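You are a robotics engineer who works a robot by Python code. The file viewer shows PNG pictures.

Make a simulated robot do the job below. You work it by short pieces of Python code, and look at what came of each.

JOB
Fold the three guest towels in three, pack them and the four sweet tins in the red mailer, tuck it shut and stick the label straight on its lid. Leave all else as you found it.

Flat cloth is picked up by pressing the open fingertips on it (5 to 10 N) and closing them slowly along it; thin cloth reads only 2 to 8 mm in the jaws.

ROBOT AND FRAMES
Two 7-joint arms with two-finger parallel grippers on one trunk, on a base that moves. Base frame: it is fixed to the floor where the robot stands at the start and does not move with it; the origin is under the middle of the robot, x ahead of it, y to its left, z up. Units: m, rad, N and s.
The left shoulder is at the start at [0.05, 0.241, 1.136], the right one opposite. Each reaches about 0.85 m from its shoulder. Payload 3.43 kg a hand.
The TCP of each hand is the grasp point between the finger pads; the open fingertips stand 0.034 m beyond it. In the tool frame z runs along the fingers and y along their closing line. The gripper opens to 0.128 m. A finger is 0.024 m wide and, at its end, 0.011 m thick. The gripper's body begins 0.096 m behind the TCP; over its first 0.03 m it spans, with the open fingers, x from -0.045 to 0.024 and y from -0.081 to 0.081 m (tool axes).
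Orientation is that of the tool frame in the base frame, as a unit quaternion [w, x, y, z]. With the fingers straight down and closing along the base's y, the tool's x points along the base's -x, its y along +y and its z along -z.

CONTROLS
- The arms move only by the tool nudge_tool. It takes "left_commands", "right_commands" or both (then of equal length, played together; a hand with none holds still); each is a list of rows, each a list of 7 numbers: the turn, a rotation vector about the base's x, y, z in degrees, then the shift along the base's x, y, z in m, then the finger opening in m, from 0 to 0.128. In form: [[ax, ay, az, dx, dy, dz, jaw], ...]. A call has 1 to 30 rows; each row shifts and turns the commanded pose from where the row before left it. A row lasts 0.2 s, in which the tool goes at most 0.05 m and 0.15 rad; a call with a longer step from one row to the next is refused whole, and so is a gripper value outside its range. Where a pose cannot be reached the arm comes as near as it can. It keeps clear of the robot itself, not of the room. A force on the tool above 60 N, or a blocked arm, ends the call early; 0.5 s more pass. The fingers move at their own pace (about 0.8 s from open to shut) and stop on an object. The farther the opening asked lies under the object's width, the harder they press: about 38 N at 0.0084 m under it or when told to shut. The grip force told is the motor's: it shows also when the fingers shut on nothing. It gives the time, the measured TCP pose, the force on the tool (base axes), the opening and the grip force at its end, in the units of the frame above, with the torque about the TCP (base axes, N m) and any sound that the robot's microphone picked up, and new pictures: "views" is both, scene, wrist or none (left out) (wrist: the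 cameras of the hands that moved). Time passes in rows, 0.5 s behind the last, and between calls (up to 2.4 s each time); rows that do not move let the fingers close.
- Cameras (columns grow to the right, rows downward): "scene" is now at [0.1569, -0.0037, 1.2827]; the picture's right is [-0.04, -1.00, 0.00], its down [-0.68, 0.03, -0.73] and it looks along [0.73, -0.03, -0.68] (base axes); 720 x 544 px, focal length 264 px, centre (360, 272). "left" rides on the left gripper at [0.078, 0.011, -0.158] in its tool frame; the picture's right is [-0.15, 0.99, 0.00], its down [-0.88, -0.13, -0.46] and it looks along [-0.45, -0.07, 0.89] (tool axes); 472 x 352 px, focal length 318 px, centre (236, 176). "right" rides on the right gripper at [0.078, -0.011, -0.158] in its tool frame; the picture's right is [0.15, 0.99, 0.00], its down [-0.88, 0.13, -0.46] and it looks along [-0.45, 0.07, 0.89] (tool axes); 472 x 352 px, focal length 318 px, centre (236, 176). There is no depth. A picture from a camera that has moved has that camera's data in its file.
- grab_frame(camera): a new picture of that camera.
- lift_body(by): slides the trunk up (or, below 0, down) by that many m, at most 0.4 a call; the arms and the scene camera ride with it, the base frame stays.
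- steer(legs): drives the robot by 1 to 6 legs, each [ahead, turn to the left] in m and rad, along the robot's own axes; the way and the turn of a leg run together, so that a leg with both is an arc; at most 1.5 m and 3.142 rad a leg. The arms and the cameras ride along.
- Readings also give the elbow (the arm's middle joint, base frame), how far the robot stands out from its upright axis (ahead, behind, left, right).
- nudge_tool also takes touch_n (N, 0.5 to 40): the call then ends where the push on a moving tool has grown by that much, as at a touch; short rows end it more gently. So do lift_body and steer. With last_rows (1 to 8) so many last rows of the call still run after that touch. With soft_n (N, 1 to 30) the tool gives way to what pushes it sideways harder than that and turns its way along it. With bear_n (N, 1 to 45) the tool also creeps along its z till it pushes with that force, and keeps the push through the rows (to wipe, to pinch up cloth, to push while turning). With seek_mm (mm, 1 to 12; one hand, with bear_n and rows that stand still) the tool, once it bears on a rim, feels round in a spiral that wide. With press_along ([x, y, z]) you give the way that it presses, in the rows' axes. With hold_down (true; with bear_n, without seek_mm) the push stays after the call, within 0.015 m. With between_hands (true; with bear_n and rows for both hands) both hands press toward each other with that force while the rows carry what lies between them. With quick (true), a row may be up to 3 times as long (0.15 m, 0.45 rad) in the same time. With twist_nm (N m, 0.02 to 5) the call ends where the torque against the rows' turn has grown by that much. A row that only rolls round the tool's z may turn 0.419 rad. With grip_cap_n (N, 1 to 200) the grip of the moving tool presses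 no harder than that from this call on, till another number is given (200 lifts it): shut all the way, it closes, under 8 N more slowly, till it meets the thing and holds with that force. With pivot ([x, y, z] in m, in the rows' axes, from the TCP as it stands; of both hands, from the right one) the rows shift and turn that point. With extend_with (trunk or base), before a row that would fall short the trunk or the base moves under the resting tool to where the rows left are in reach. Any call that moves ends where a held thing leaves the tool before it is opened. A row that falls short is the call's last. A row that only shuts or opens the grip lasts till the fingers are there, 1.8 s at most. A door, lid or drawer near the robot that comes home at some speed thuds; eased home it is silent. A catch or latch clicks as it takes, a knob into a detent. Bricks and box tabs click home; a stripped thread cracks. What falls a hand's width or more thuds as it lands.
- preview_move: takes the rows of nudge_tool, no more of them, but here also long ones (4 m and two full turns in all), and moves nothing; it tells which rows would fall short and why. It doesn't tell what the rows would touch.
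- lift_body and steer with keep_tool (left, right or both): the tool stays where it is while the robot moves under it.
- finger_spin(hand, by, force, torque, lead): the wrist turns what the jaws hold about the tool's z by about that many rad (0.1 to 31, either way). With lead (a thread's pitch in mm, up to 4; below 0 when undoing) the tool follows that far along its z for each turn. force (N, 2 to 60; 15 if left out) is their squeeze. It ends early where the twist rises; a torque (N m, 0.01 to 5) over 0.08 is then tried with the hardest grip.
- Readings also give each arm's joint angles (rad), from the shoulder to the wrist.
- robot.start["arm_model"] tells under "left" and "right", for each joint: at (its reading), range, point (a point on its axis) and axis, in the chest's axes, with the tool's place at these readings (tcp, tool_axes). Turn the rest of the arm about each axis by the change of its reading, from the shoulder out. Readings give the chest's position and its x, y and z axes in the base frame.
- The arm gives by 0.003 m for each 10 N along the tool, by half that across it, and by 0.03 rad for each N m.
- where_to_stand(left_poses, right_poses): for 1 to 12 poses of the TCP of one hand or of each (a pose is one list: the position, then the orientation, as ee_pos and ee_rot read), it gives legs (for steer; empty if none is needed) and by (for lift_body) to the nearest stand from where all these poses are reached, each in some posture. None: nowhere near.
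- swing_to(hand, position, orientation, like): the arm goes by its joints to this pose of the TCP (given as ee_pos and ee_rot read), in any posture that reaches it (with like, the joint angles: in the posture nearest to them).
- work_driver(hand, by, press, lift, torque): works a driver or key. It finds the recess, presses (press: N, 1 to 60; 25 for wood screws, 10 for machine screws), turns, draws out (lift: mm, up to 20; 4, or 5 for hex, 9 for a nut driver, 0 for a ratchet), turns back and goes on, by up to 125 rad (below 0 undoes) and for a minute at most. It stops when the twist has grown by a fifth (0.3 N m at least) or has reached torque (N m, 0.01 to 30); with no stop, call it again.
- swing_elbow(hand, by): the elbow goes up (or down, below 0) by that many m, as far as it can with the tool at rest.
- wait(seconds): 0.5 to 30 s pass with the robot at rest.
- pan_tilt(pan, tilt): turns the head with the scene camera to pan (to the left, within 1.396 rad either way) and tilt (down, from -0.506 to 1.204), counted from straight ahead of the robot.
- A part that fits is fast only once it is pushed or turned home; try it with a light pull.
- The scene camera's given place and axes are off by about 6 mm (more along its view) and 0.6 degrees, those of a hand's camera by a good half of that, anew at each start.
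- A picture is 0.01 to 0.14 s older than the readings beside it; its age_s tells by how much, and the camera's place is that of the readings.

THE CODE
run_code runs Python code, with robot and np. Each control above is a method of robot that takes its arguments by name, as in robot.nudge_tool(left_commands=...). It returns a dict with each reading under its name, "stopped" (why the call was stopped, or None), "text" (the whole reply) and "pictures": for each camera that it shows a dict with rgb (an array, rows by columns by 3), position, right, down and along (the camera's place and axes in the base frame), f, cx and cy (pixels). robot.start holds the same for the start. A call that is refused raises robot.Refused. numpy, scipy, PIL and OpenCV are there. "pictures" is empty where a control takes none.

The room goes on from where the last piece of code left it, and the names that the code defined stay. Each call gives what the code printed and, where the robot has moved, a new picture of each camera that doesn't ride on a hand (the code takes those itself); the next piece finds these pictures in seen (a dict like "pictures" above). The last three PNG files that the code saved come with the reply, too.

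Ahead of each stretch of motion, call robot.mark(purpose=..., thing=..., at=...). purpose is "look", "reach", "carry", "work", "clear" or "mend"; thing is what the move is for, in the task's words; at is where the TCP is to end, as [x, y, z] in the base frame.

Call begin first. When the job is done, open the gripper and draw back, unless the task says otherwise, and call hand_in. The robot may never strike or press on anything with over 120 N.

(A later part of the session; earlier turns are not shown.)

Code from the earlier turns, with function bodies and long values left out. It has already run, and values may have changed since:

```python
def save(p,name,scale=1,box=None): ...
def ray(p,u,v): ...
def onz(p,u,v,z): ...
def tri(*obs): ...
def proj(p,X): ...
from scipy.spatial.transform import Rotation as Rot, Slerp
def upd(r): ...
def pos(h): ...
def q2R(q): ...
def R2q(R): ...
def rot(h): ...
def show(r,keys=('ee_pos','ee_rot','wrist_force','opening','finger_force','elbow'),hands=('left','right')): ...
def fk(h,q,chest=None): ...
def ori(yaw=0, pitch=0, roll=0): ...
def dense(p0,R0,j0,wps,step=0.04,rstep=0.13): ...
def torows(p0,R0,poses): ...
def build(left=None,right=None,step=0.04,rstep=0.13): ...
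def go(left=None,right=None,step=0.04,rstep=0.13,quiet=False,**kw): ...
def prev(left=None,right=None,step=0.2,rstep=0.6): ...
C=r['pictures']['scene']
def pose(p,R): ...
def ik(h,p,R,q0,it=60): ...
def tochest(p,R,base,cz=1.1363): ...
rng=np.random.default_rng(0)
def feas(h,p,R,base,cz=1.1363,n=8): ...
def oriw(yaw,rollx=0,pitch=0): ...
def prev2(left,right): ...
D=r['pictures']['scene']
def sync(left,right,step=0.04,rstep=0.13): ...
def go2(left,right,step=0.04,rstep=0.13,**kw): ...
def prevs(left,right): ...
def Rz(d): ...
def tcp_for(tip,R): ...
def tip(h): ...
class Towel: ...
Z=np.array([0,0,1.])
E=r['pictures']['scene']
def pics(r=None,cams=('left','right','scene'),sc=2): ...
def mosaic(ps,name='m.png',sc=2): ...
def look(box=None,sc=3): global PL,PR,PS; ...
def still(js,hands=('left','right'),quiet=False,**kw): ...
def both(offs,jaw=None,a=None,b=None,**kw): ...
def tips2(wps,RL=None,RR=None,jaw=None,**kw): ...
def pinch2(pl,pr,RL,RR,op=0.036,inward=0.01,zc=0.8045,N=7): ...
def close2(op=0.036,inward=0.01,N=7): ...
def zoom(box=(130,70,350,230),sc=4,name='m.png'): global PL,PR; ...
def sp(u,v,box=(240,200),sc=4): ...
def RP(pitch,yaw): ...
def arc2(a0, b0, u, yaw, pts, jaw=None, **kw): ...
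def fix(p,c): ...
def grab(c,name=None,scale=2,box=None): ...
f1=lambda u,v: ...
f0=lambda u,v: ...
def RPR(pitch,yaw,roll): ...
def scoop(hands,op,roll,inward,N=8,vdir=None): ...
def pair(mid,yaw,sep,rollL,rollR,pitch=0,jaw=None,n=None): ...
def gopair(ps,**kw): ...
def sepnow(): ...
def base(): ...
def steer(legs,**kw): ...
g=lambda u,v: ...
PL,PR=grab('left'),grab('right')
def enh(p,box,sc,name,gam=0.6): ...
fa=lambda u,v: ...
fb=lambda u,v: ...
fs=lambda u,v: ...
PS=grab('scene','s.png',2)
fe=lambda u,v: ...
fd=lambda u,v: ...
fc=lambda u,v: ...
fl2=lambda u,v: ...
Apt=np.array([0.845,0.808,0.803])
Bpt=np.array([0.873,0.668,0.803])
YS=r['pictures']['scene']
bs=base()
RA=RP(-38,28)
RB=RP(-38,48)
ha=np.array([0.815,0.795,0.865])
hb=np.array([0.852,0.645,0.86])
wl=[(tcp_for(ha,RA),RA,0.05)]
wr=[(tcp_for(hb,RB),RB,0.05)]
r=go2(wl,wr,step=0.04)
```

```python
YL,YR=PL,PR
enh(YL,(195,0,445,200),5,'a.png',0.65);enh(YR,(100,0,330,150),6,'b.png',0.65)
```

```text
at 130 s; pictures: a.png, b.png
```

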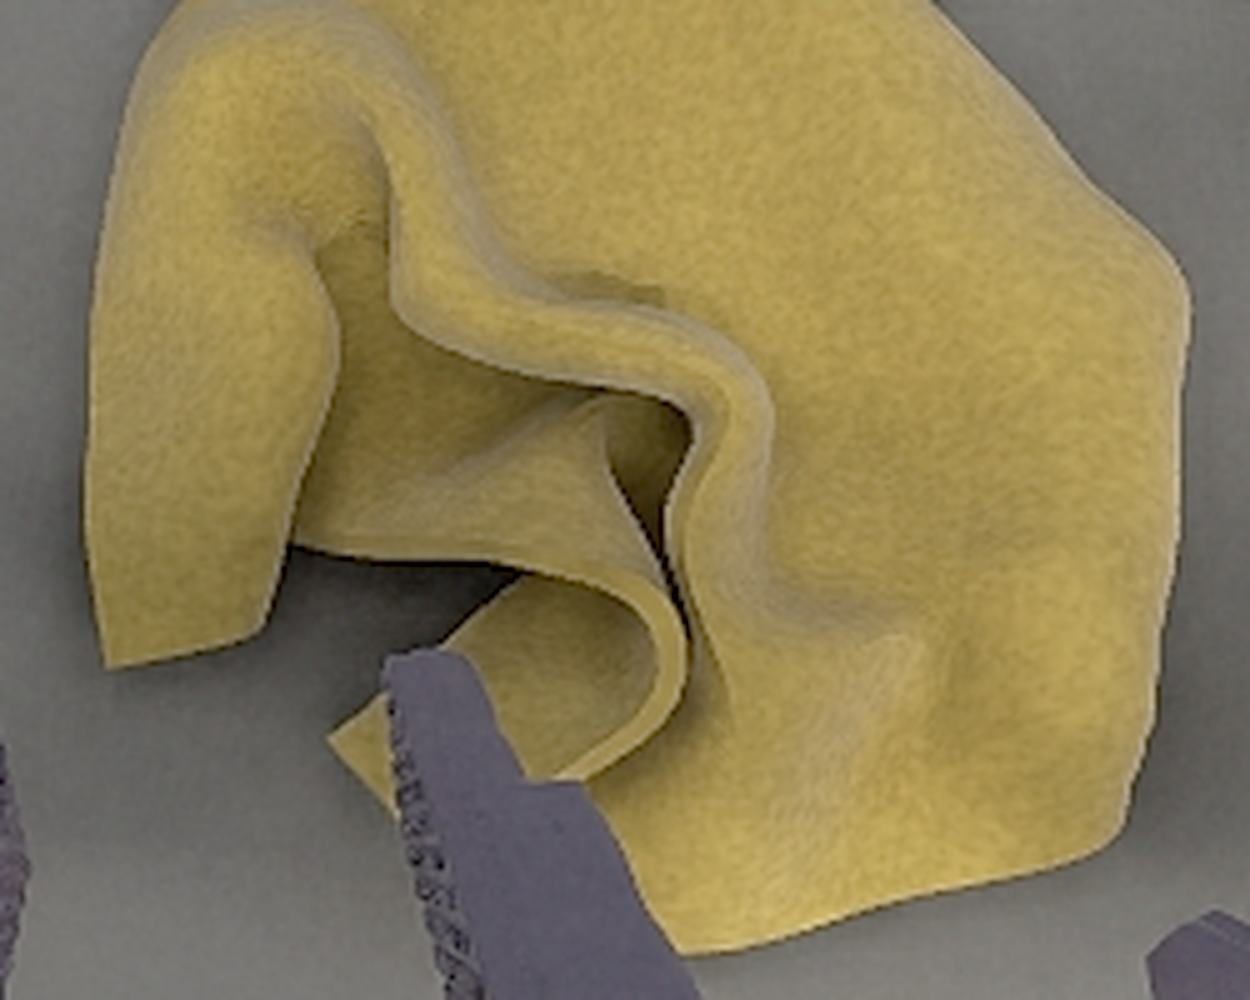

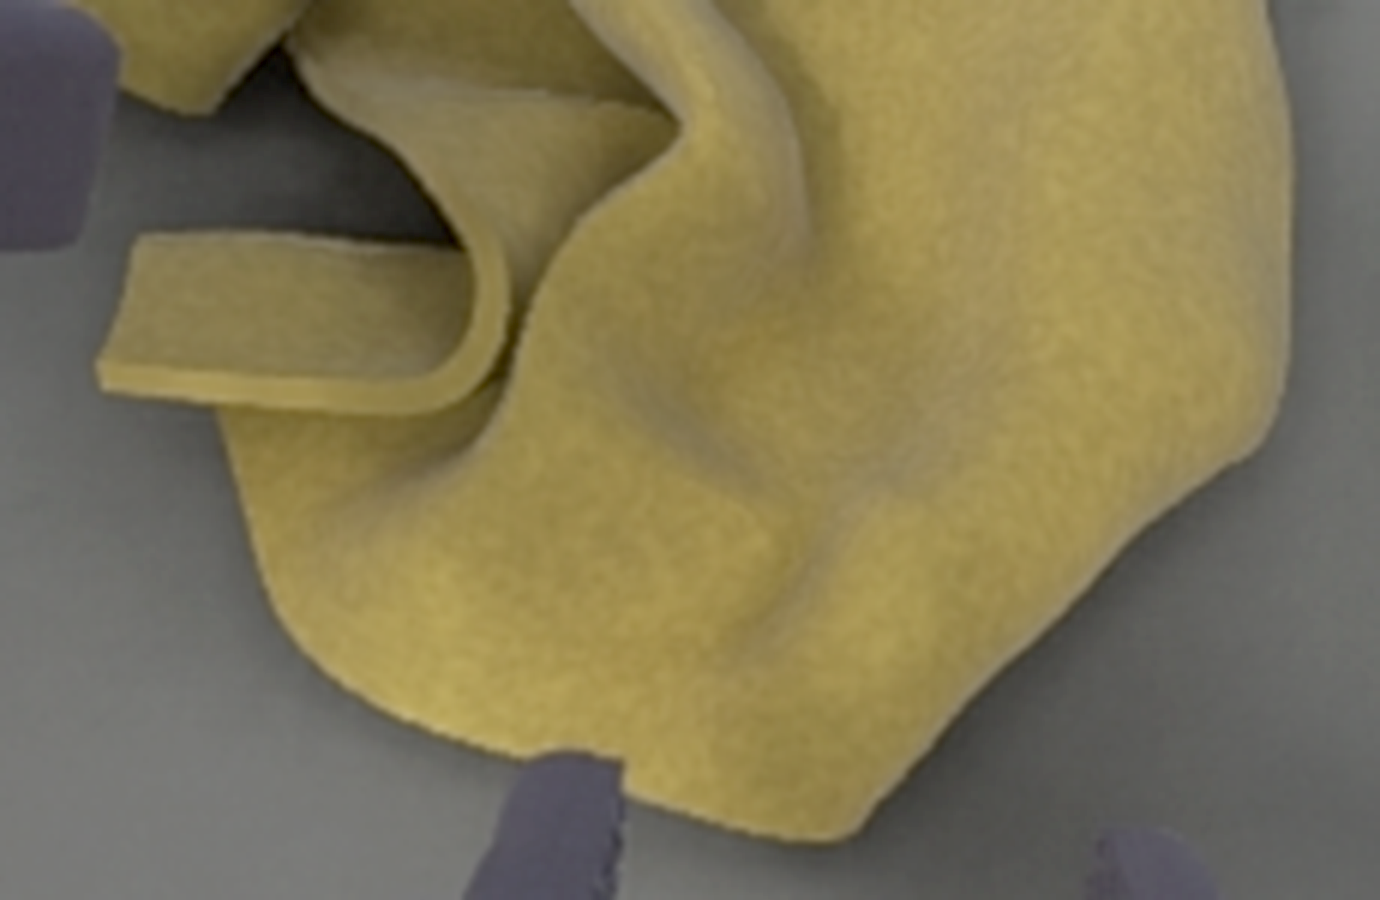

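```python
yl=lambda u,v:(195+u/5,v/5);yr=lambda u,v:(100+u/6,v/6);ys=lambda u,v:(240+u/5,110+v/5)
print('bottom end',tri((YL,*yl(330,740)),(YR,*yr(135,235))))
print('F',tri((YR,*yr(100,375)),(E,*fe(315,642)),(D,*fd(240,548)),(C,*fc(222,412))))
print('F',tri((YR,*yr(100,375)),(PS,*ys(385,443))))
print('loop apex',tri((YL,*yl(672,660)),(YR,*yr(495,300))))
print('edge at 560,782',tri((YL,*yl(575,778)),(YR,*yr(330,395))))
print('A2',tri((YL,*yl(262,632)),(YR,*yr(210,113))))
print('A',tri((YL,*yl(105,668)),(E,*fe(113,632)),(PS,*ys(310,410))))
print('near bend',tri((YL,*yl(690,955)),(YR,*yr(310,650))))
print(YR['position'],YL['position'])
```

```text
bottom end (array([0.8352, 0.7849, 0.8126]), [0.0003, 0.0003])
F (array([0.819 , 0.7545, 0.8324]), [0.0019, 0.0022, 0.001, 0.0022])
F (array([0.8184, 0.7516, 0.8367]), [0.0019, 0.0019])
loop apex (array([0.8633, 0.7393, 0.8299]), [0.0031, 0.0031])
edge at 560,782 (array([0.8421, 0.7462, 0.8188]), [0.0011, 0.0011])
A2 (array([0.8548, 0.8047, 0.7993]), [0.0015, 0.0015])
A (array([0.8372, 0.821 , 0.815 ]), [0.0044, 0.0028, 0.0017])
near bend (array([0.8218, 0.7201, 0.8129]), [0.0001, 0.0001])
[0.8031 0.6109 1.0602] [0.7704 0.7571 1.0646]
at 130 s; pictures: none, as the robot has not moved
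```

```python
def Rtool(z,x):
    z=np.array(z,float);z/=np.linalg.norm(z);x=np.array(x,float);x-=z*(x@z);x/=np.linalg.norm(x)
    return Rot.from_matrix(np.c_[x,np.cross(z,x),z])
def hd(h,t): 
    h,t=np.radians(h),np.radians(t); return np.array([np.sin(t)*np.cos(h),np.sin(t)*np.sin(h),-np.cos(t)])
zF=hd(62,55); RFp=Rtool(zF,[0.9,-0.42,-0.05])
G=np.array([0.8366,0.766,0.8264])
RA2=RP(-34,22)
wl=[(tcp_for([0.785,0.82,0.885],RA2),RA2,0.05),(tcp_for([0.765,0.835,0.895],RA2),RA2,0.05)]
Rm=Slerp([0,1],Rot.concatenate([rot('right'),RFp]))(0.55)
wr=[(tcp_for([0.83,0.68,0.872],Rm),Rm,0.035),(tcp_for(G-zF*0.042,RFp),RFp,0.024)]
prevs(wl+[(None,None,None)],wr+[(tcp_for(G,RFp),RFp,0.024)])
```

```text
every row is in reach
at 130 s; pictures: scene
```

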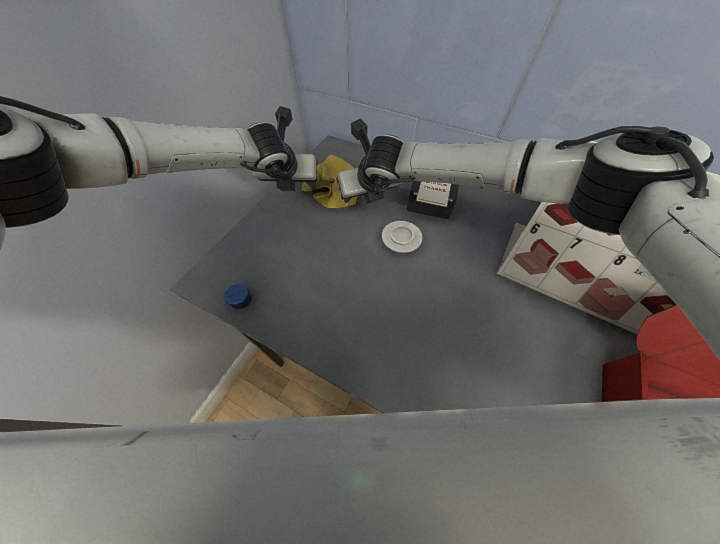

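```python
robot.mark(purpose="reach",thing="yellow guest towel",at=[float(x) for x in tcp_for(G,RFp)])
r=go2(wl,wr,rstep=0.14)
look((240,110,440,280),5)
print(r['right_joint angles'])
for n,X in (('F',[0.819,0.754,0.833]),('bot',[0.8352,0.7849,0.8126]),('G',G)): print(n,proj(PR,X)*2,proj(PL,X)*2)
```

```text
t 132.5 stopped: None
  left {'ee_pos': [0.7481, 0.8276, 0.923], 'ee_rot': [-0.059, 0.939, 0.184, 0.285], 'wrist_force': [0.4, -0.5, -0.8], 'opening': 0.0496, 'finger_force': 0.1, 'elbow': [0.347, 0.787, 1.228]}
  right {'ee_pos': [0.8069, 0.7117, 0.8702], 'ee_rot': [-0.447, 0.86, -0.222, 0.11], 'wrist_force': [0.8, -0.4, -1.1], 'opening': 0.0258, 'finger_force': 0.0, 'elbow': [0.657, 0.251, 1.054]}
  | left joints allow a turn about the tool's z of: [3.665, -2.269]
  | right joints allow a turn about the tool's z of: [1.222, -6.283]
  | stops so far: 1
[1.005, 0.098, -1.288, 1.016, -2.691, 0.586, 2.248]
F [496.4399 300.0209] [704.1306 253.4404]
bot [485.5064 263.4828] [631.9557 215.4947]
G [484.6472 255.9477] [681.4463 212.0949]
at 132 s; pictures: scene, l.png, r.png, s.png
```

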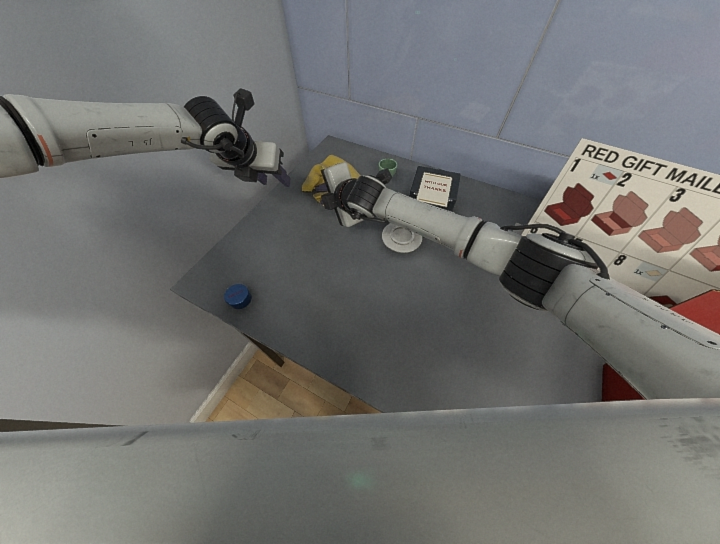

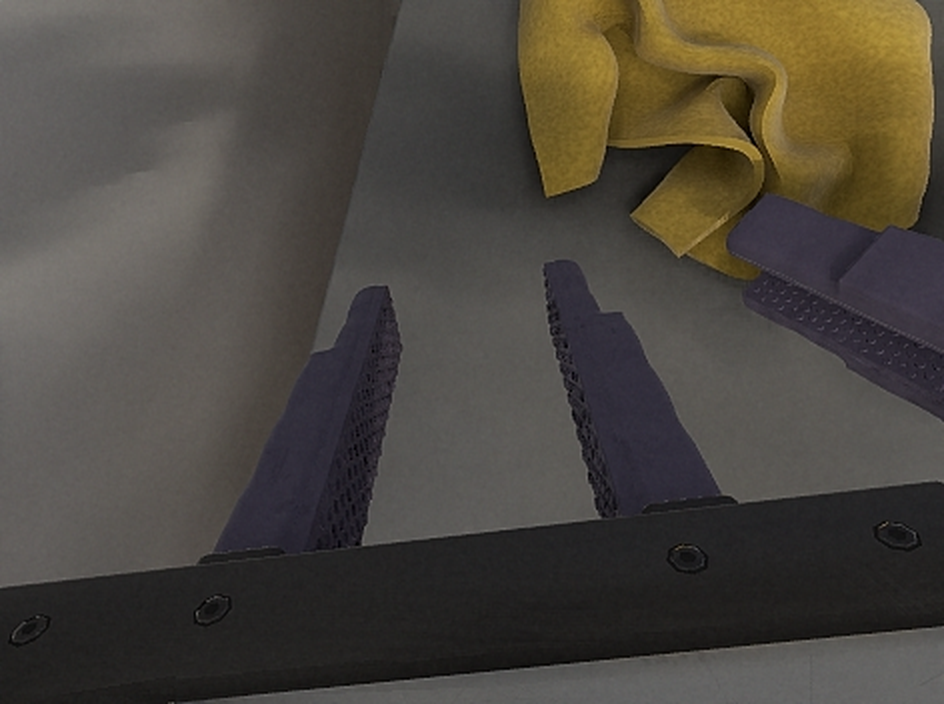

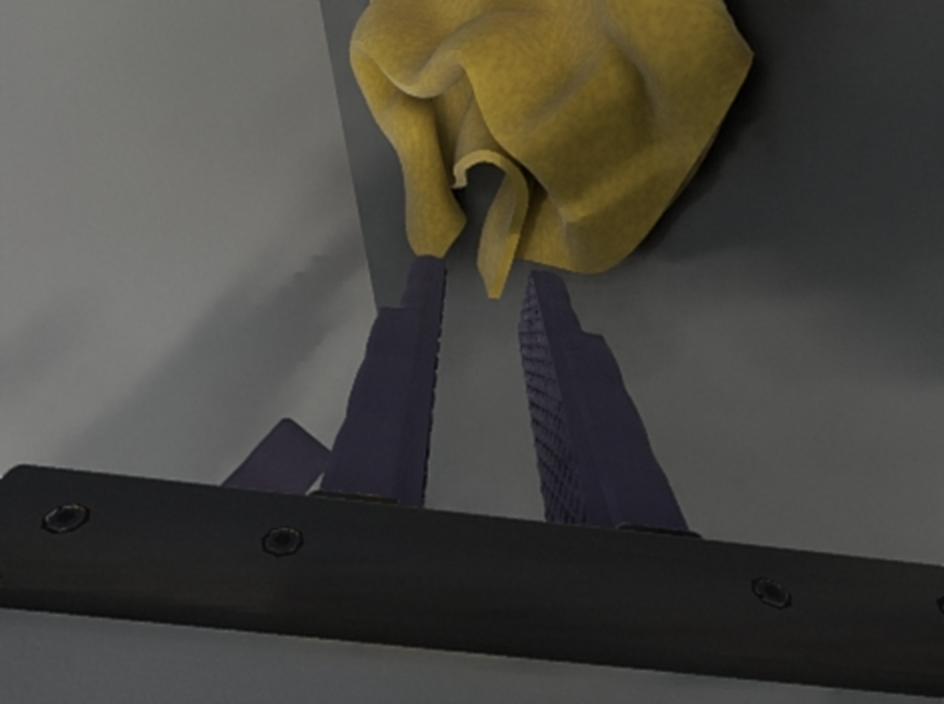

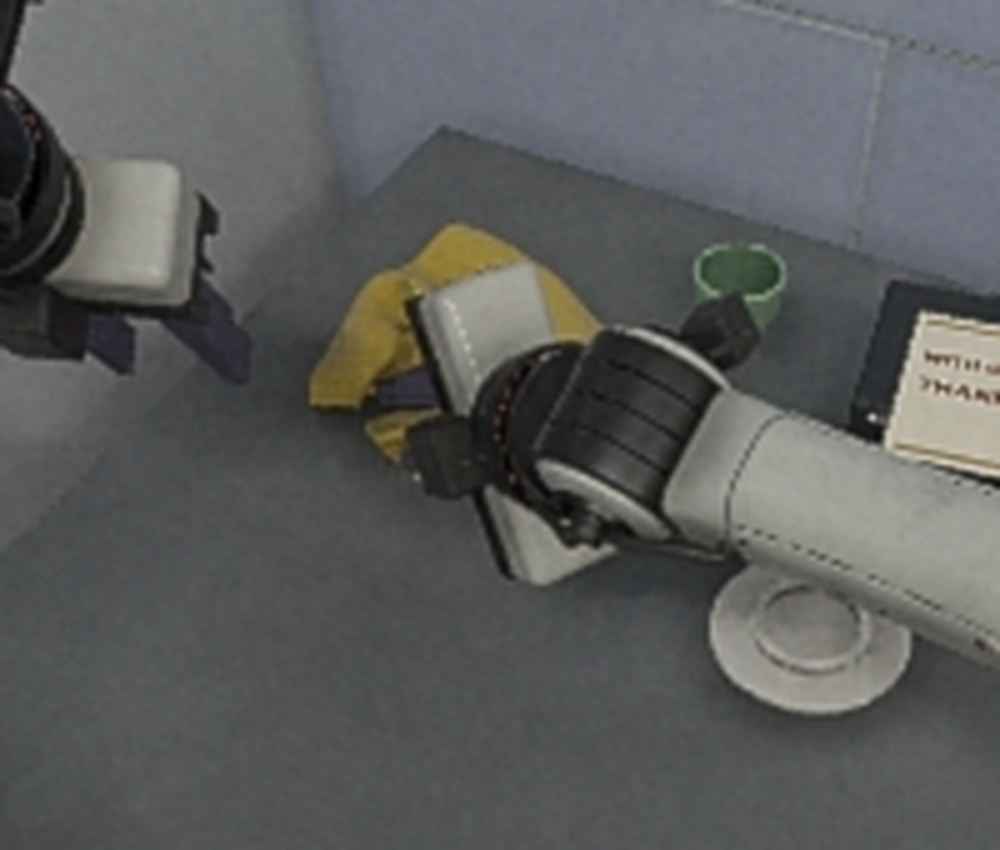

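```python
F_,e=tri((PL,340,128.5),(PR,247,149),(YR,*yr(100,375)));print(F_,e)
Bo,e=tri((PL,315,108),(YL,*yl(330,740)),(YR,*yr(135,235)));print(Bo,e)
Am=tri((PL,274,98.5),(YL,*yl(105,668)),(PS,*ys(310,410)),(E,*fe(113,632)));print('A',Am)
M=RFp.as_matrix(); print('F rel G (tool)',M.T@(F_-G),'bot',M.T@(Bo-G))
```

```text
[0.8187 0.7618 0.8264] [0.0015, 0.0018, 0.0012]
[0.8353 0.7854 0.8116] [0.0003, 0.0005, 0.0003]
A (array([0.837 , 0.8222, 0.8139]), [0.0031, 0.0034, 0.0027, 0.0037])
F rel G (tool) [-0.0137  0.0071 -0.0099] bot [-0.0102  0.0028  0.022 ]
at 132 s; pictures: none, as the robot has not moved
```

```python
G2=G+M@np.array([-0.002,0.0,0.005])
r=go(right=[(tcp_for(G2-zF*0.015,RFp),RFp,0.021,1),(tcp_for(G2,RFp),RFp,0.021,2)])
PR=grab('right');PL=grab('left');enh(PR,(150,40,350,220),5,'a.png');enh(PL,(250,30,450,200),5,'b.png')
```

```text
t 133.5 stopped: None
  right {'ee_pos': [0.8235, 0.7455, 0.842], 'ee_rot': [-0.45, 0.859, -0.217, 0.111], 'wrist_force': [-0.4, -1.4, -1.5], 'opening': 0.0207, 'finger_force': 0.0, 'elbow': [0.624, 0.309, 1.069]}
  | right joints allow a turn about the tool's z of: [1.396, -6.283]
  | stops so far: 1
at 133 s; pictures: scene, a.png, b.png
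```

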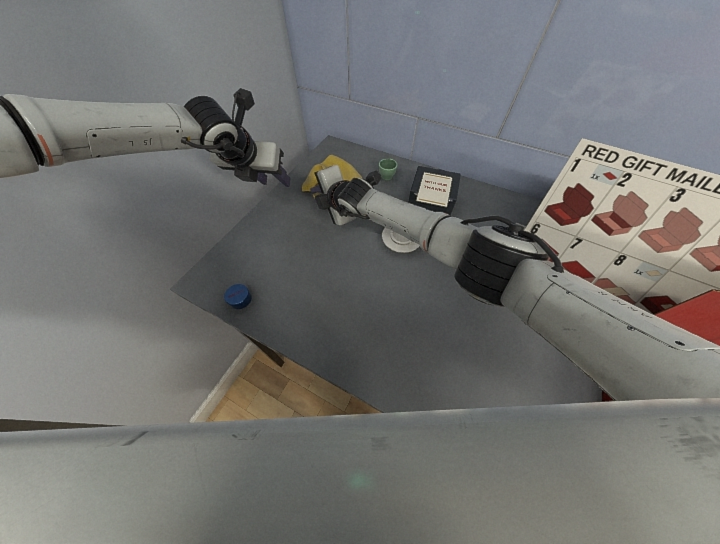

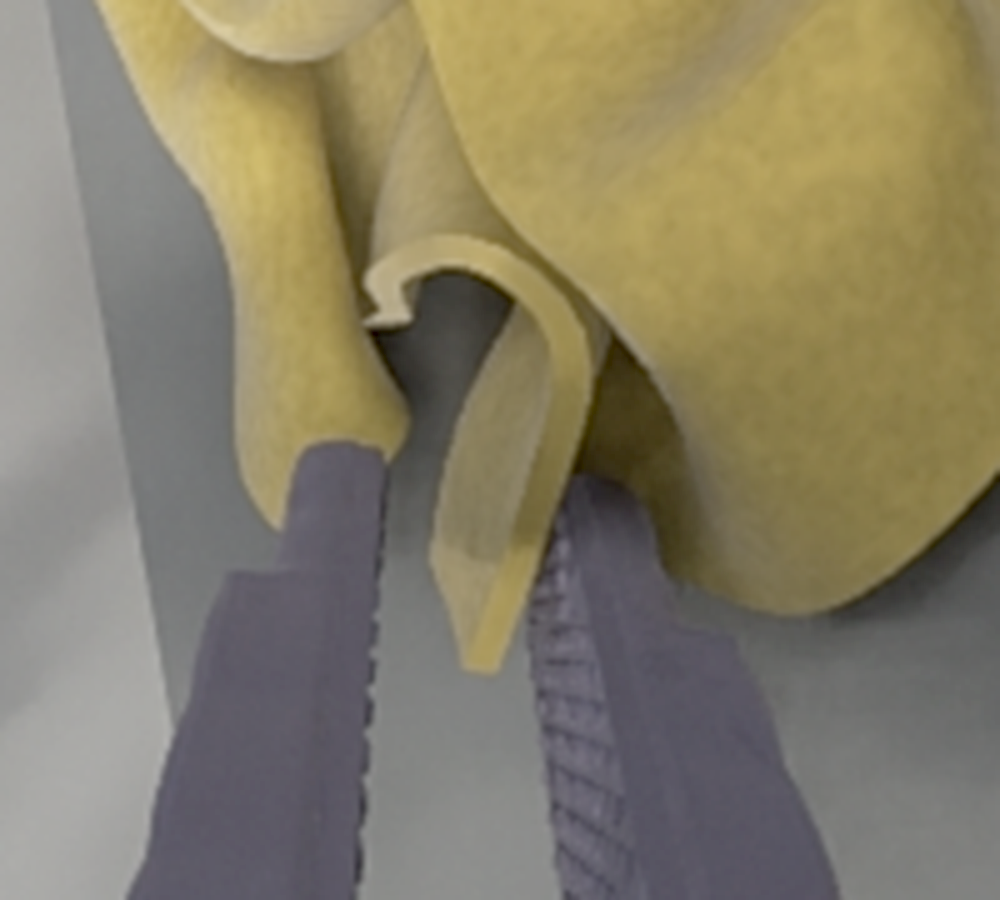

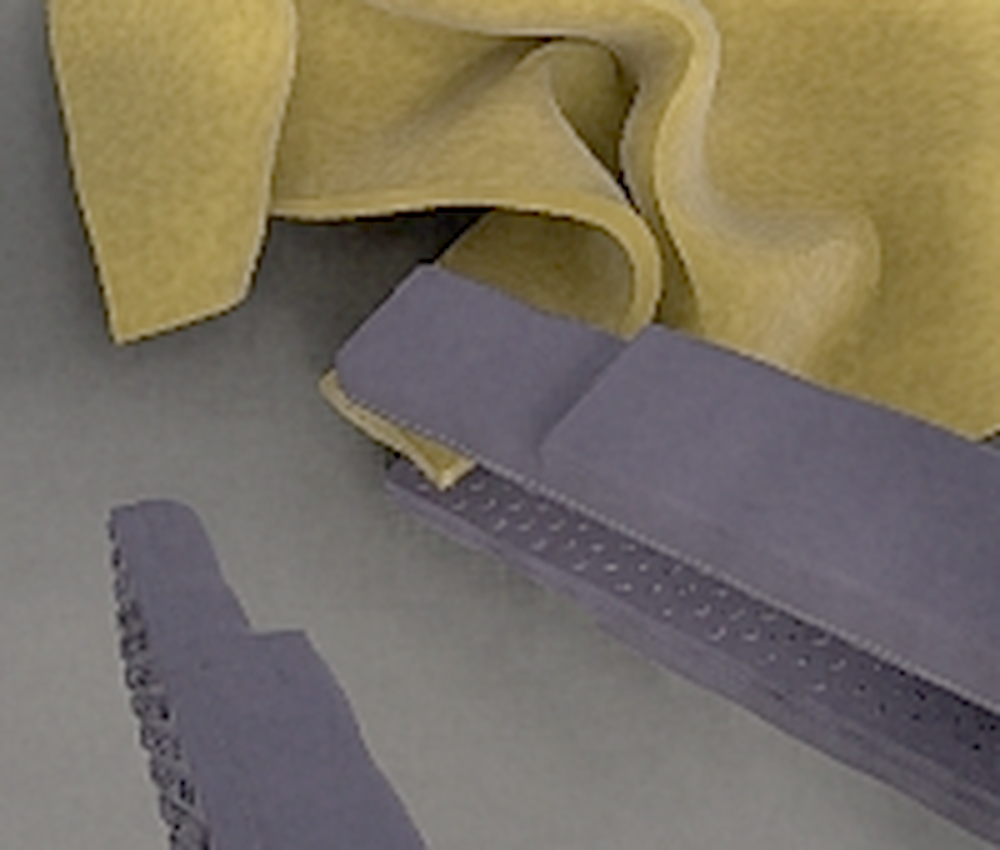

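```python
r=still([0.012,0.0],hands=('right',))
robot.mark(purpose="work",thing="yellow guest towel",at=[0.775,0.66,0.9])
def Rroll(h,t,roll):
    # roll 0: camera on top/far side; positive: camera toward the left (ccw from above)
    return RP(-t,h)*Rot.from_euler('z',-roll,degrees=True)
print(np.degrees((Rroll(62,55,-90)*rot('right').inv()).magnitude()))
w=[(tcp_for([0.826,0.752,0.842],Rroll(61,53,-68)),Rroll(61,53,-68),0),
   (tcp_for([0.812,0.725,0.86],Rroll(59,50,-20)),Rroll(59,50,-20),0),
   (tcp_for([0.80,0.70,0.872],Rroll(57,46,25)),Rroll(57,46,25),0),
   (tcp_for([0.79,0.675,0.875],Rroll(55,42,60)),Rroll(55,42,60),0)]
prev(right=w)
if r['right_opening']>0.0015:
    r=go(right=w,rstep=0.148)
look((240,110,440,280),5)
```

```text
t 134.4 stopped: None
  right {'ee_pos': [0.8235, 0.7454, 0.8421], 'wrist_force': [-0.7, -1.4, -1.3], 'opening': 0.0027, 'finger_force': 37.7}
  | right joints allow a turn about the tool's z of: [1.396, -6.283]
  | stops so far: 1
0.29241827315662944
every row is in reach
t 138.8 stopped: None
  right {'ee_pos': [0.777, 0.656, 0.9006], 'ee_rot': [0.014, 0.503, 0.787, 0.357], 'wrist_force': [0.8, 0.8, -1.6], 'opening': 0.0027, 'finger_force': 38.5, 'elbow': [0.698, 0.27, 1.233]}
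  | right joints allow a turn about the tool's z of: [3.665, -3.665]
  | stops so far: 1
at 139 s; pictures: scene, l.png, r.png, s.png
```

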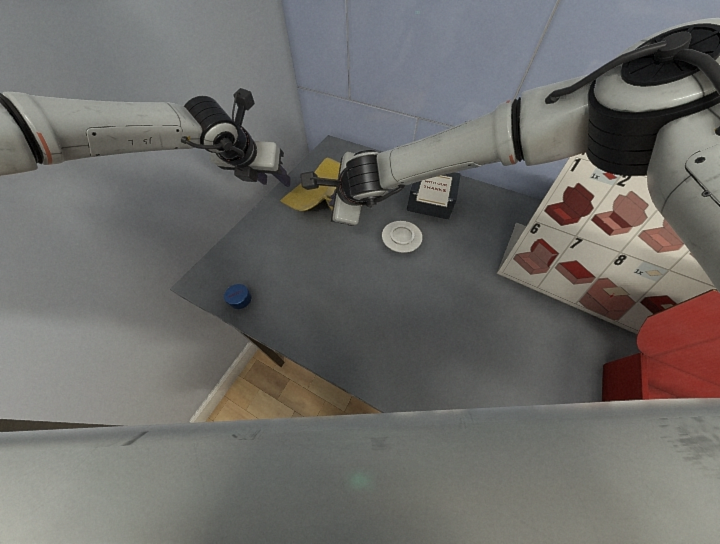

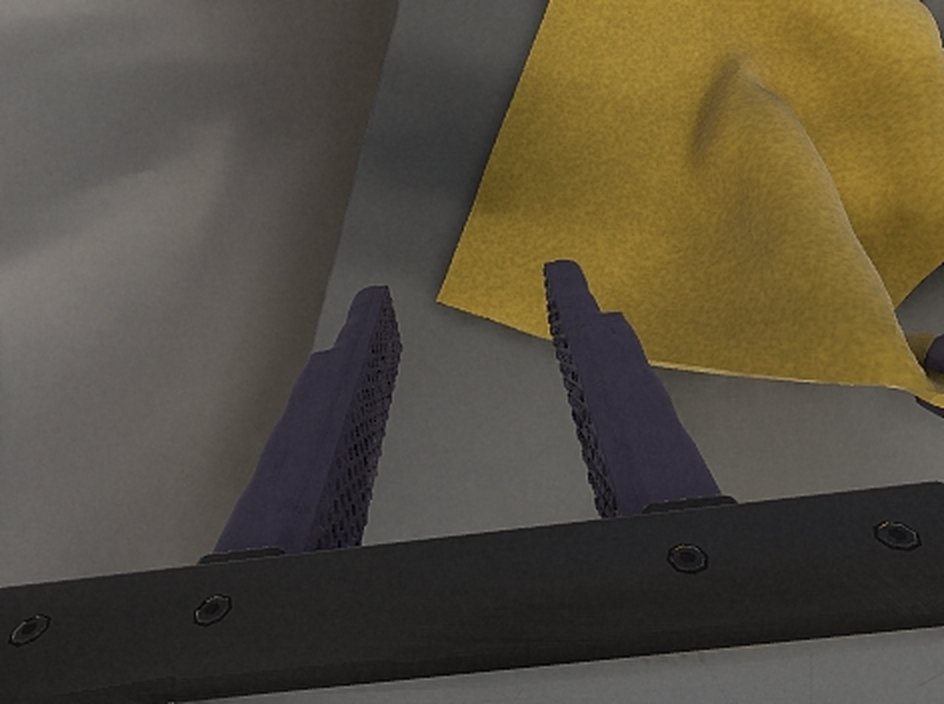

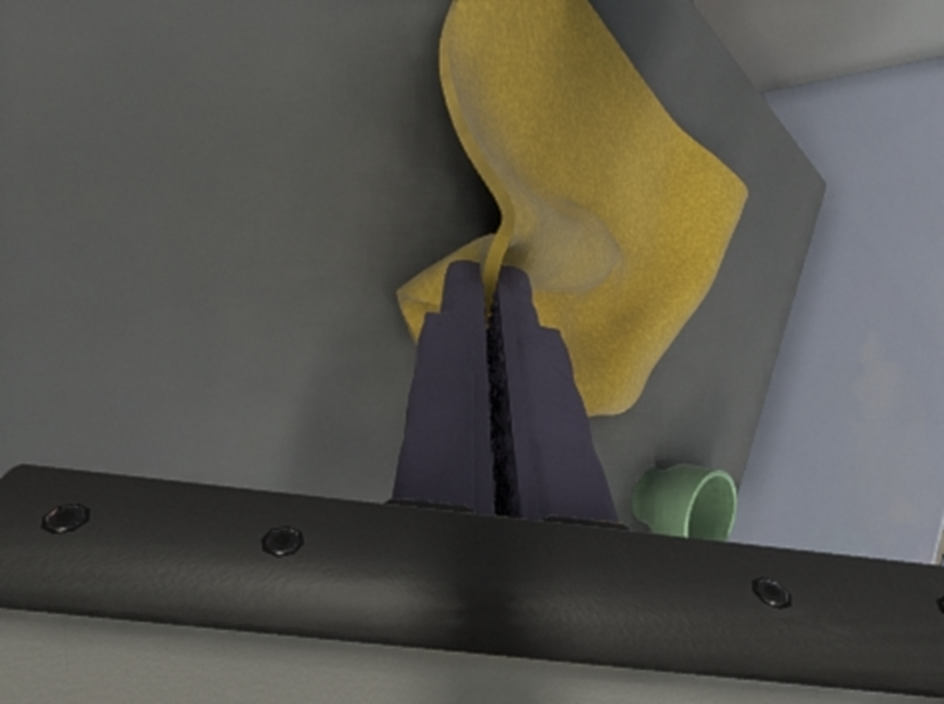

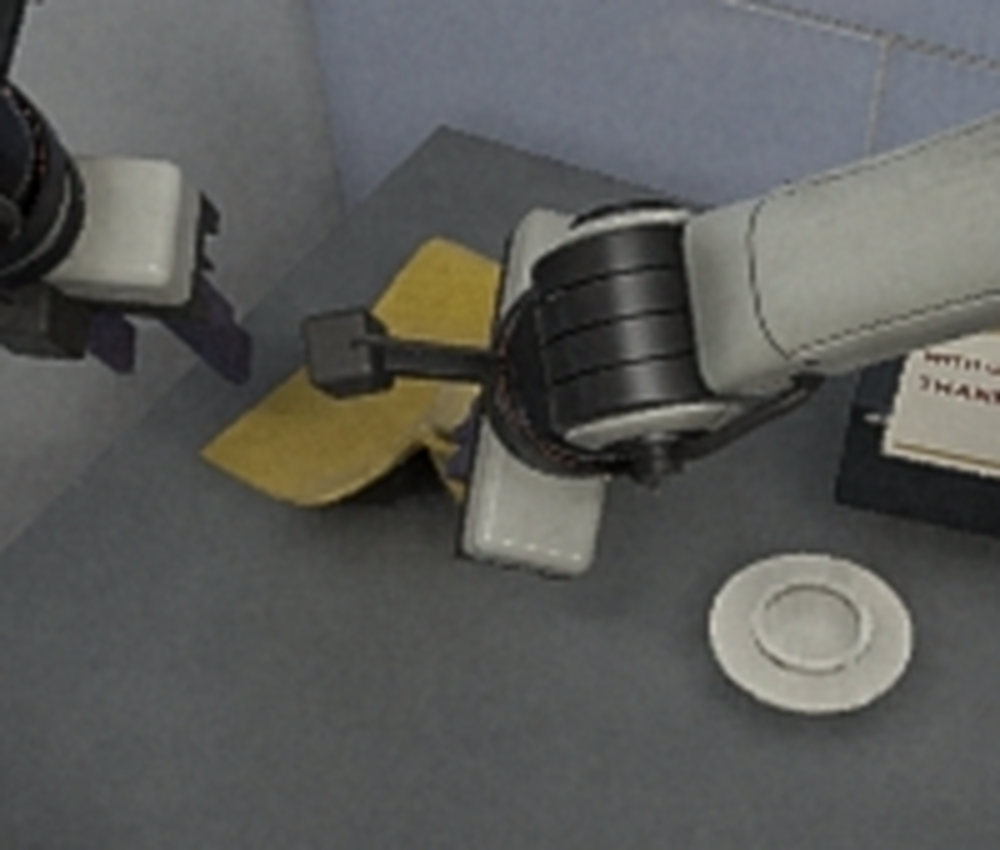

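```python
A1=tri((PL,218,150.5),(PS,*ys(200,455)));print(A1,np.linalg.norm(A1[0]-tip('right')))
print('far corners',onz(PR,374,96,0.806),onz(PR,313,207,0.806),onz(PR,198.5,146,0.81))
robot.mark(purpose="work",thing="yellow guest towel",at=[0.625,0.6,0.9])
R1=Rroll(50,30,62);R2=Rroll(42,14,62)
RLa=RP(-18,12)
wr=[(tcp_for([0.71,0.635,0.875],R1),R1,0),(tcp_for([0.625,0.605,0.868],R2),R2,0)]
wl=[(tcp_for([0.72,0.83,0.89],RP(-26,17)),RP(-26,17),0.04),(tcp_for([0.665,0.82,0.875],RLa),RLa,0.036)]
prevs(wl,wr)
r=go2(wl,wr,step=0.025)
look((180,130,440,350),4)
```

```text
(array([0.778 , 0.8595, 0.8097]), [0.0032, 0.0032]) 0.1965553058922419
far corners [1.0192 0.8508 0.806 ] [0.9713 0.6761 0.806 ] [0.7962 0.6745 0.81  ]
every row is in reach
t 141.1 stopped: None
  left {'ee_pos': [0.654, 0.8177, 0.9078], 'ee_rot': [-0.013, 0.982, 0.104, 0.155], 'wrist_force': [1.3, 0.9, 0.2], 'opening': 0.0357, 'finger_force': 0.1, 'elbow': [0.3, 0.813, 1.235]}
  right {'ee_pos': [0.6185, 0.599, 0.9011], 'ee_rot': [0.02, 0.611, 0.782, 0.122], 'wrist_force': [1.5, -0.1, -1.7], 'opening': 0.0027, 'finger_force': 38.8, 'elbow': [0.671, 0.306, 1.259]}
  | left joints allow a turn about the tool's z of: [3.316, -2.618]
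  | right joints allow a turn about the tool's z of: [2.618, -3.316]
  | stops so far: 1
at 141 s; pictures: scene, l.png, r.png, s.png
```

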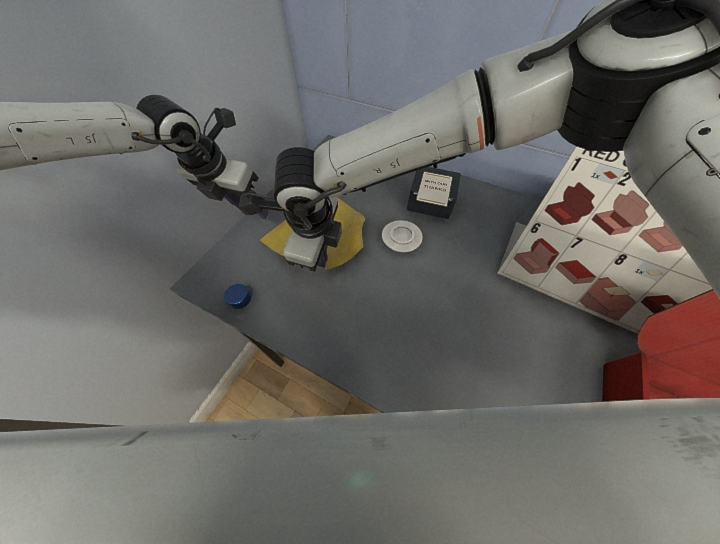

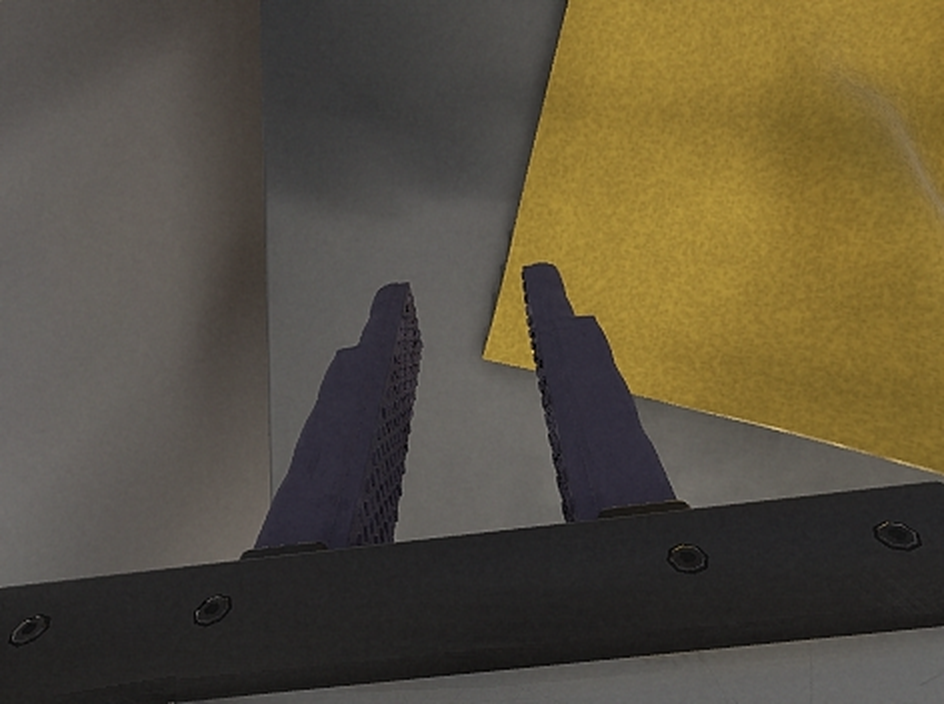

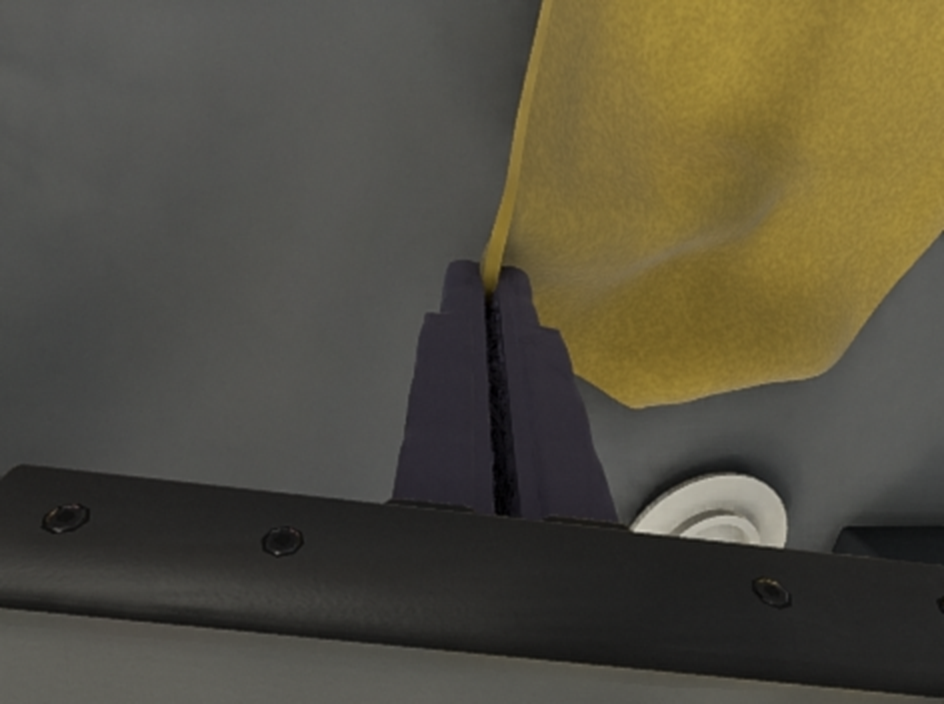

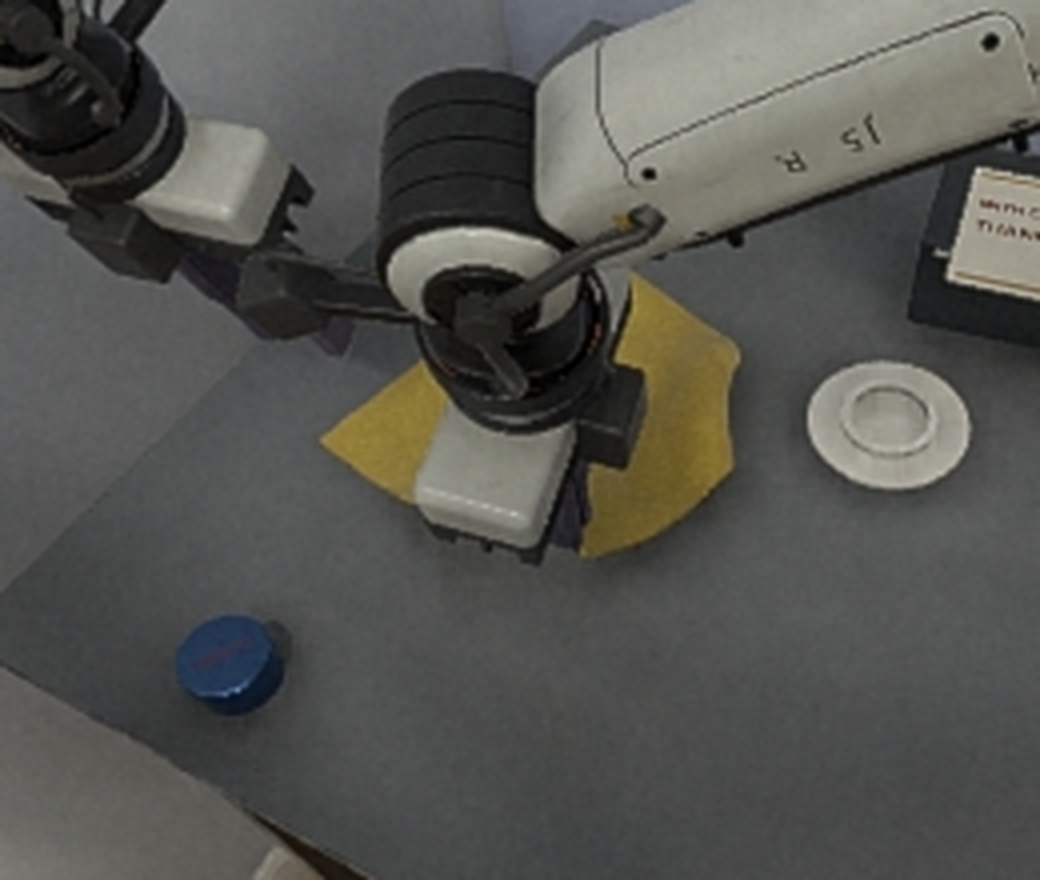

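```python
from scipy.spatial import cKDTree
def boxpts(x,y,z,d=0.008):
    g=[np.linspace(a,b,max(2,int(abs(b-a)/d)+1)) for a,b in (x,y,z)]
    return np.array(np.meshgrid(*g)).reshape(3,-1).T
def handparts(h,op):
    s=1 if h=='left' else -1
    P_={}
    P_['f+']=np.vstack([boxpts((-.012,.012),(op/2,op/2+.011),(0,.034),.005),boxpts((-.012,.012),(op/2,op/2+.02),(-.096,0))])
    P_['f-']=P_['f+']*[1,-1,1]
    P_['body']=np.vstack([boxpts((-.024,.024),(-.07,.07),(-.155,-.096)),boxpts((-.045,-.024),(-.02,.02),(-.145,-.1)),boxpts((-.015,.015),(-op/2-.018,op/2+.018),(-.115,-.096))])
    th=np.linspace(0,2*np.pi,24,endpoint=False)
    P_['flange']=np.vstack([np.c_[.043*np.cos(th),.043*np.sin(th),np.full(24,z)] for z in np.arange(-.15,-.21,-.01)])
    d=rng.normal(size=(300,3));d/=np.linalg.norm(d,axis=1)[:,None]
    P_['wrist']=d*0.052+[0,0,-.236]
    P_['cam']=np.vstack([boxpts((.064,.103),(s*.011-.019,s*.011+.019),(-.192,-.152)),boxpts((.04,.07),(-.01,.01),(-.19,-.165))])
    return P_
def handpts(h,p,R,op,parts=None):
    P_=handparts(h,op); return np.vstack([R.apply(v)+p for k,v in P_.items() if parts is None or k in parts])
def gap(pl,Rl,ol,pr,Rr,orr):
    return float(cKDTree(handpts('left',pl,Rl,ol)).query(handpts('right',pr,Rr,orr))[0].min())
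A1,e=tri((PL,241.5,179.5),(PS,180+318/4,130+440/4));print(A1,e,onz(PL,241.5,179.5,0.805))
e1=onz(PL,266,185,0.805);e2=onz(PL,262,85,0.805);print(e1,e2,onz(PL,320,198,0.808))
print('gap now',gap(pos('left'),rot('left'),0.036,pos('right'),rot('right'),0.003))
```

```text
[0.6359 0.8132 0.8104] [0.0026, 0.0026] [0.6328 0.8149 0.805 ]
[0.6296 0.7928 0.805 ] [0.7149 0.8035 0.805 ] [0.6222 0.7449 0.808 ]
gap now 0.06810746015077086
at 141 s; pictures: none, as the robot has not moved
```

```python
RLa=RPR(0,-8,-8)
pa=np.array([0.6385,0.7975,0])
print('gap',gap(tcp_for(pa+Z*0.806,RLa),RLa,0.04,pos('right'),rot('right'),0.003))
robot.mark(purpose="reach",thing="yellow guest towel",at=[0.638,0.79,0.838])
r=go(left=[(tcp_for(pa+[0.003,0.002,0.835],RLa),RLa,0.04),(tcp_for(pa+Z*0.812,RLa),RLa,0.04,1),(tcp_for(pa+Z*0.8055,RLa),RLa,0.04,1)])
r=still([0.04]*3,hands=('left',),bear_n=7);print(tip('left'))
zoom(name='a.png')
```

```text
gap 0.10888840125867781
t 142.8 stopped: None
  left {'ee_pos': [0.6394, 0.8023, 0.8399], 'ee_rot': [0.069, 0.995, -0.071, -0.003], 'wrist_force': [-1.0, -0.4, 2.3], 'opening': 0.0386, 'finger_force': 0.0, 'elbow': [0.368, 0.768, 1.174]}
  | left joints allow a turn about the tool's z of: [2.618, -3.491]
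  | stops so far: 1
t 143.5 stopped: None
  left {'ee_pos': [0.6392, 0.8027, 0.8386], 'wrist_force': [-1.7, 0.0, 7.8], 'opening': 0.0386, 'finger_force': 0.1}
  | left joints allow a turn about the tool's z of: [2.618, -3.491]
  | stops so far: 1
[0.6387 0.7982 0.8049]
at 144 s; pictures: scene, a.png
```

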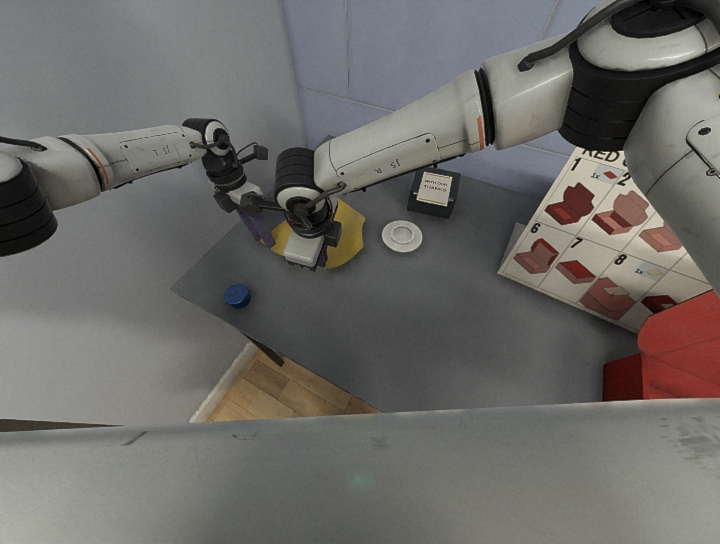

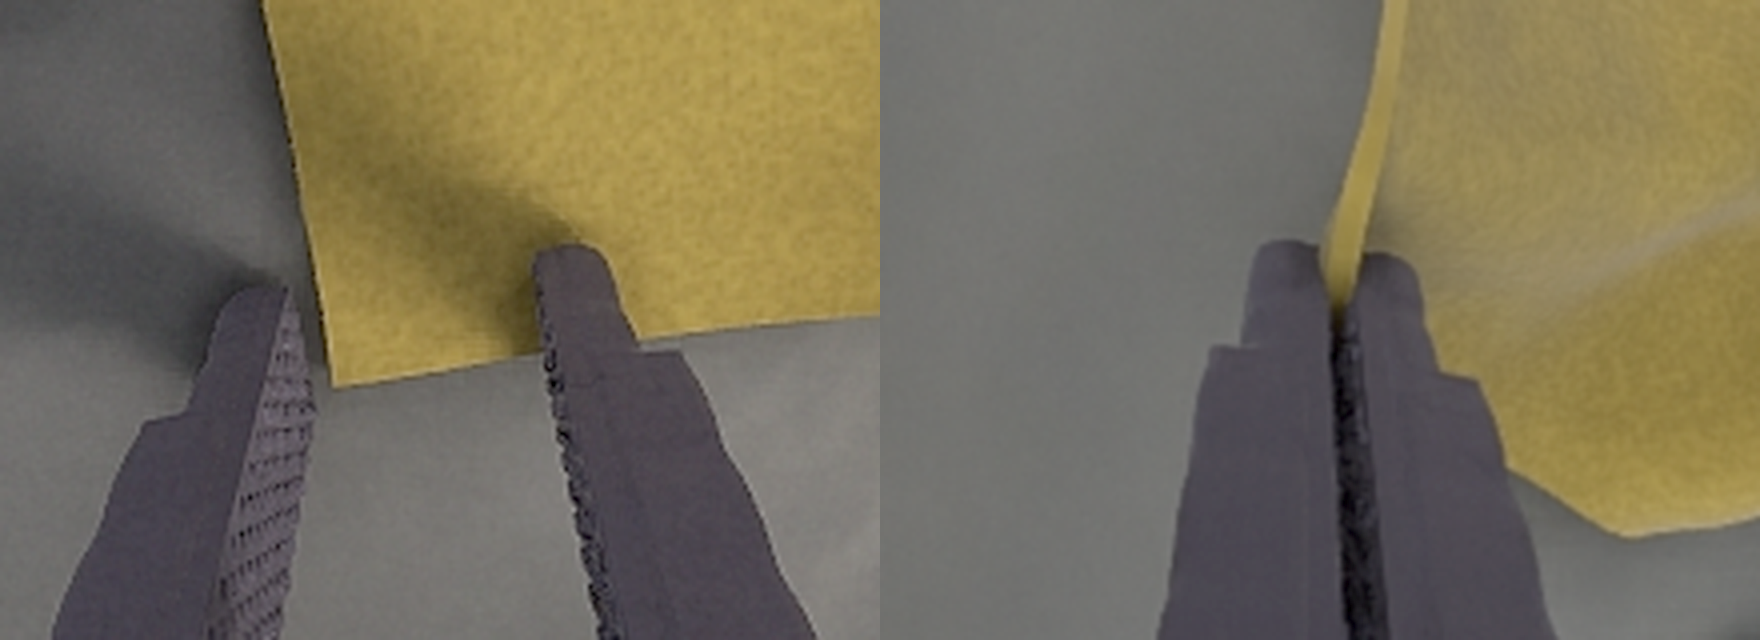

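```python
r=scoop(('left',),0.04,8,0.008,N=7)
print(tip('left'),tip('right'),sepnow())
def pairY(mid,yaw,sep,dl=(0,0),pitchL=0,n=None):
    u=Rz(yaw).apply([1,0,0]);v=Rz(yaw).apply([0,1,0])
    RL=RPR(pitchL,yaw,-5);RR=Rz(yaw)*oriw(-90,3)
    return (tcp_for(np.array(mid)+v*sep/2+u*dl[0]+Z*dl[1],RL),RL,None,n),(tcp_for(np.array(mid)-v*sep/2,RR),RR,None,n)
robot.mark(purpose="work",thing="yellow guest towel",at=[0.60,0.68,1.11])
ps=[pairY([0.632,0.69,0.875],-3,0.198,(0,-0.02)),pairY([0.64,0.655,0.96],6,0.2,(-0.008,-0.003)),pairY([0.645,0.61,1.03],14,0.2,(-0.012,0)),pairY([0.645,0.575,1.075],20,0.2,(-0.015,0))]
print([round(gap(p[0][0],p[0][1],.004,p[1][0],p[1][1],.003),3) for p in ps])
prevs([p[0] for p in ps],[p[1] for p in ps])
zoom(name='a.png')
```

```text
t 146.5 stopped: None
  left {'ee_pos': [0.6388, 0.7943, 0.8373], 'wrist_force': [-1.0, 2.0, 5.6], 'opening': 0.0049, 'finger_force': 10.0}
  | left joints allow a turn about the tool's z of: [2.618, -3.491]
  | stops so far: 1
[0.6383 0.7898 0.8036] [0.6248 0.6046 0.8682] 0.19658588559564827
[0.054, 0.054, 0.053, 0.053]
every row is in reach
at 146 s; pictures: scene, a.png
```

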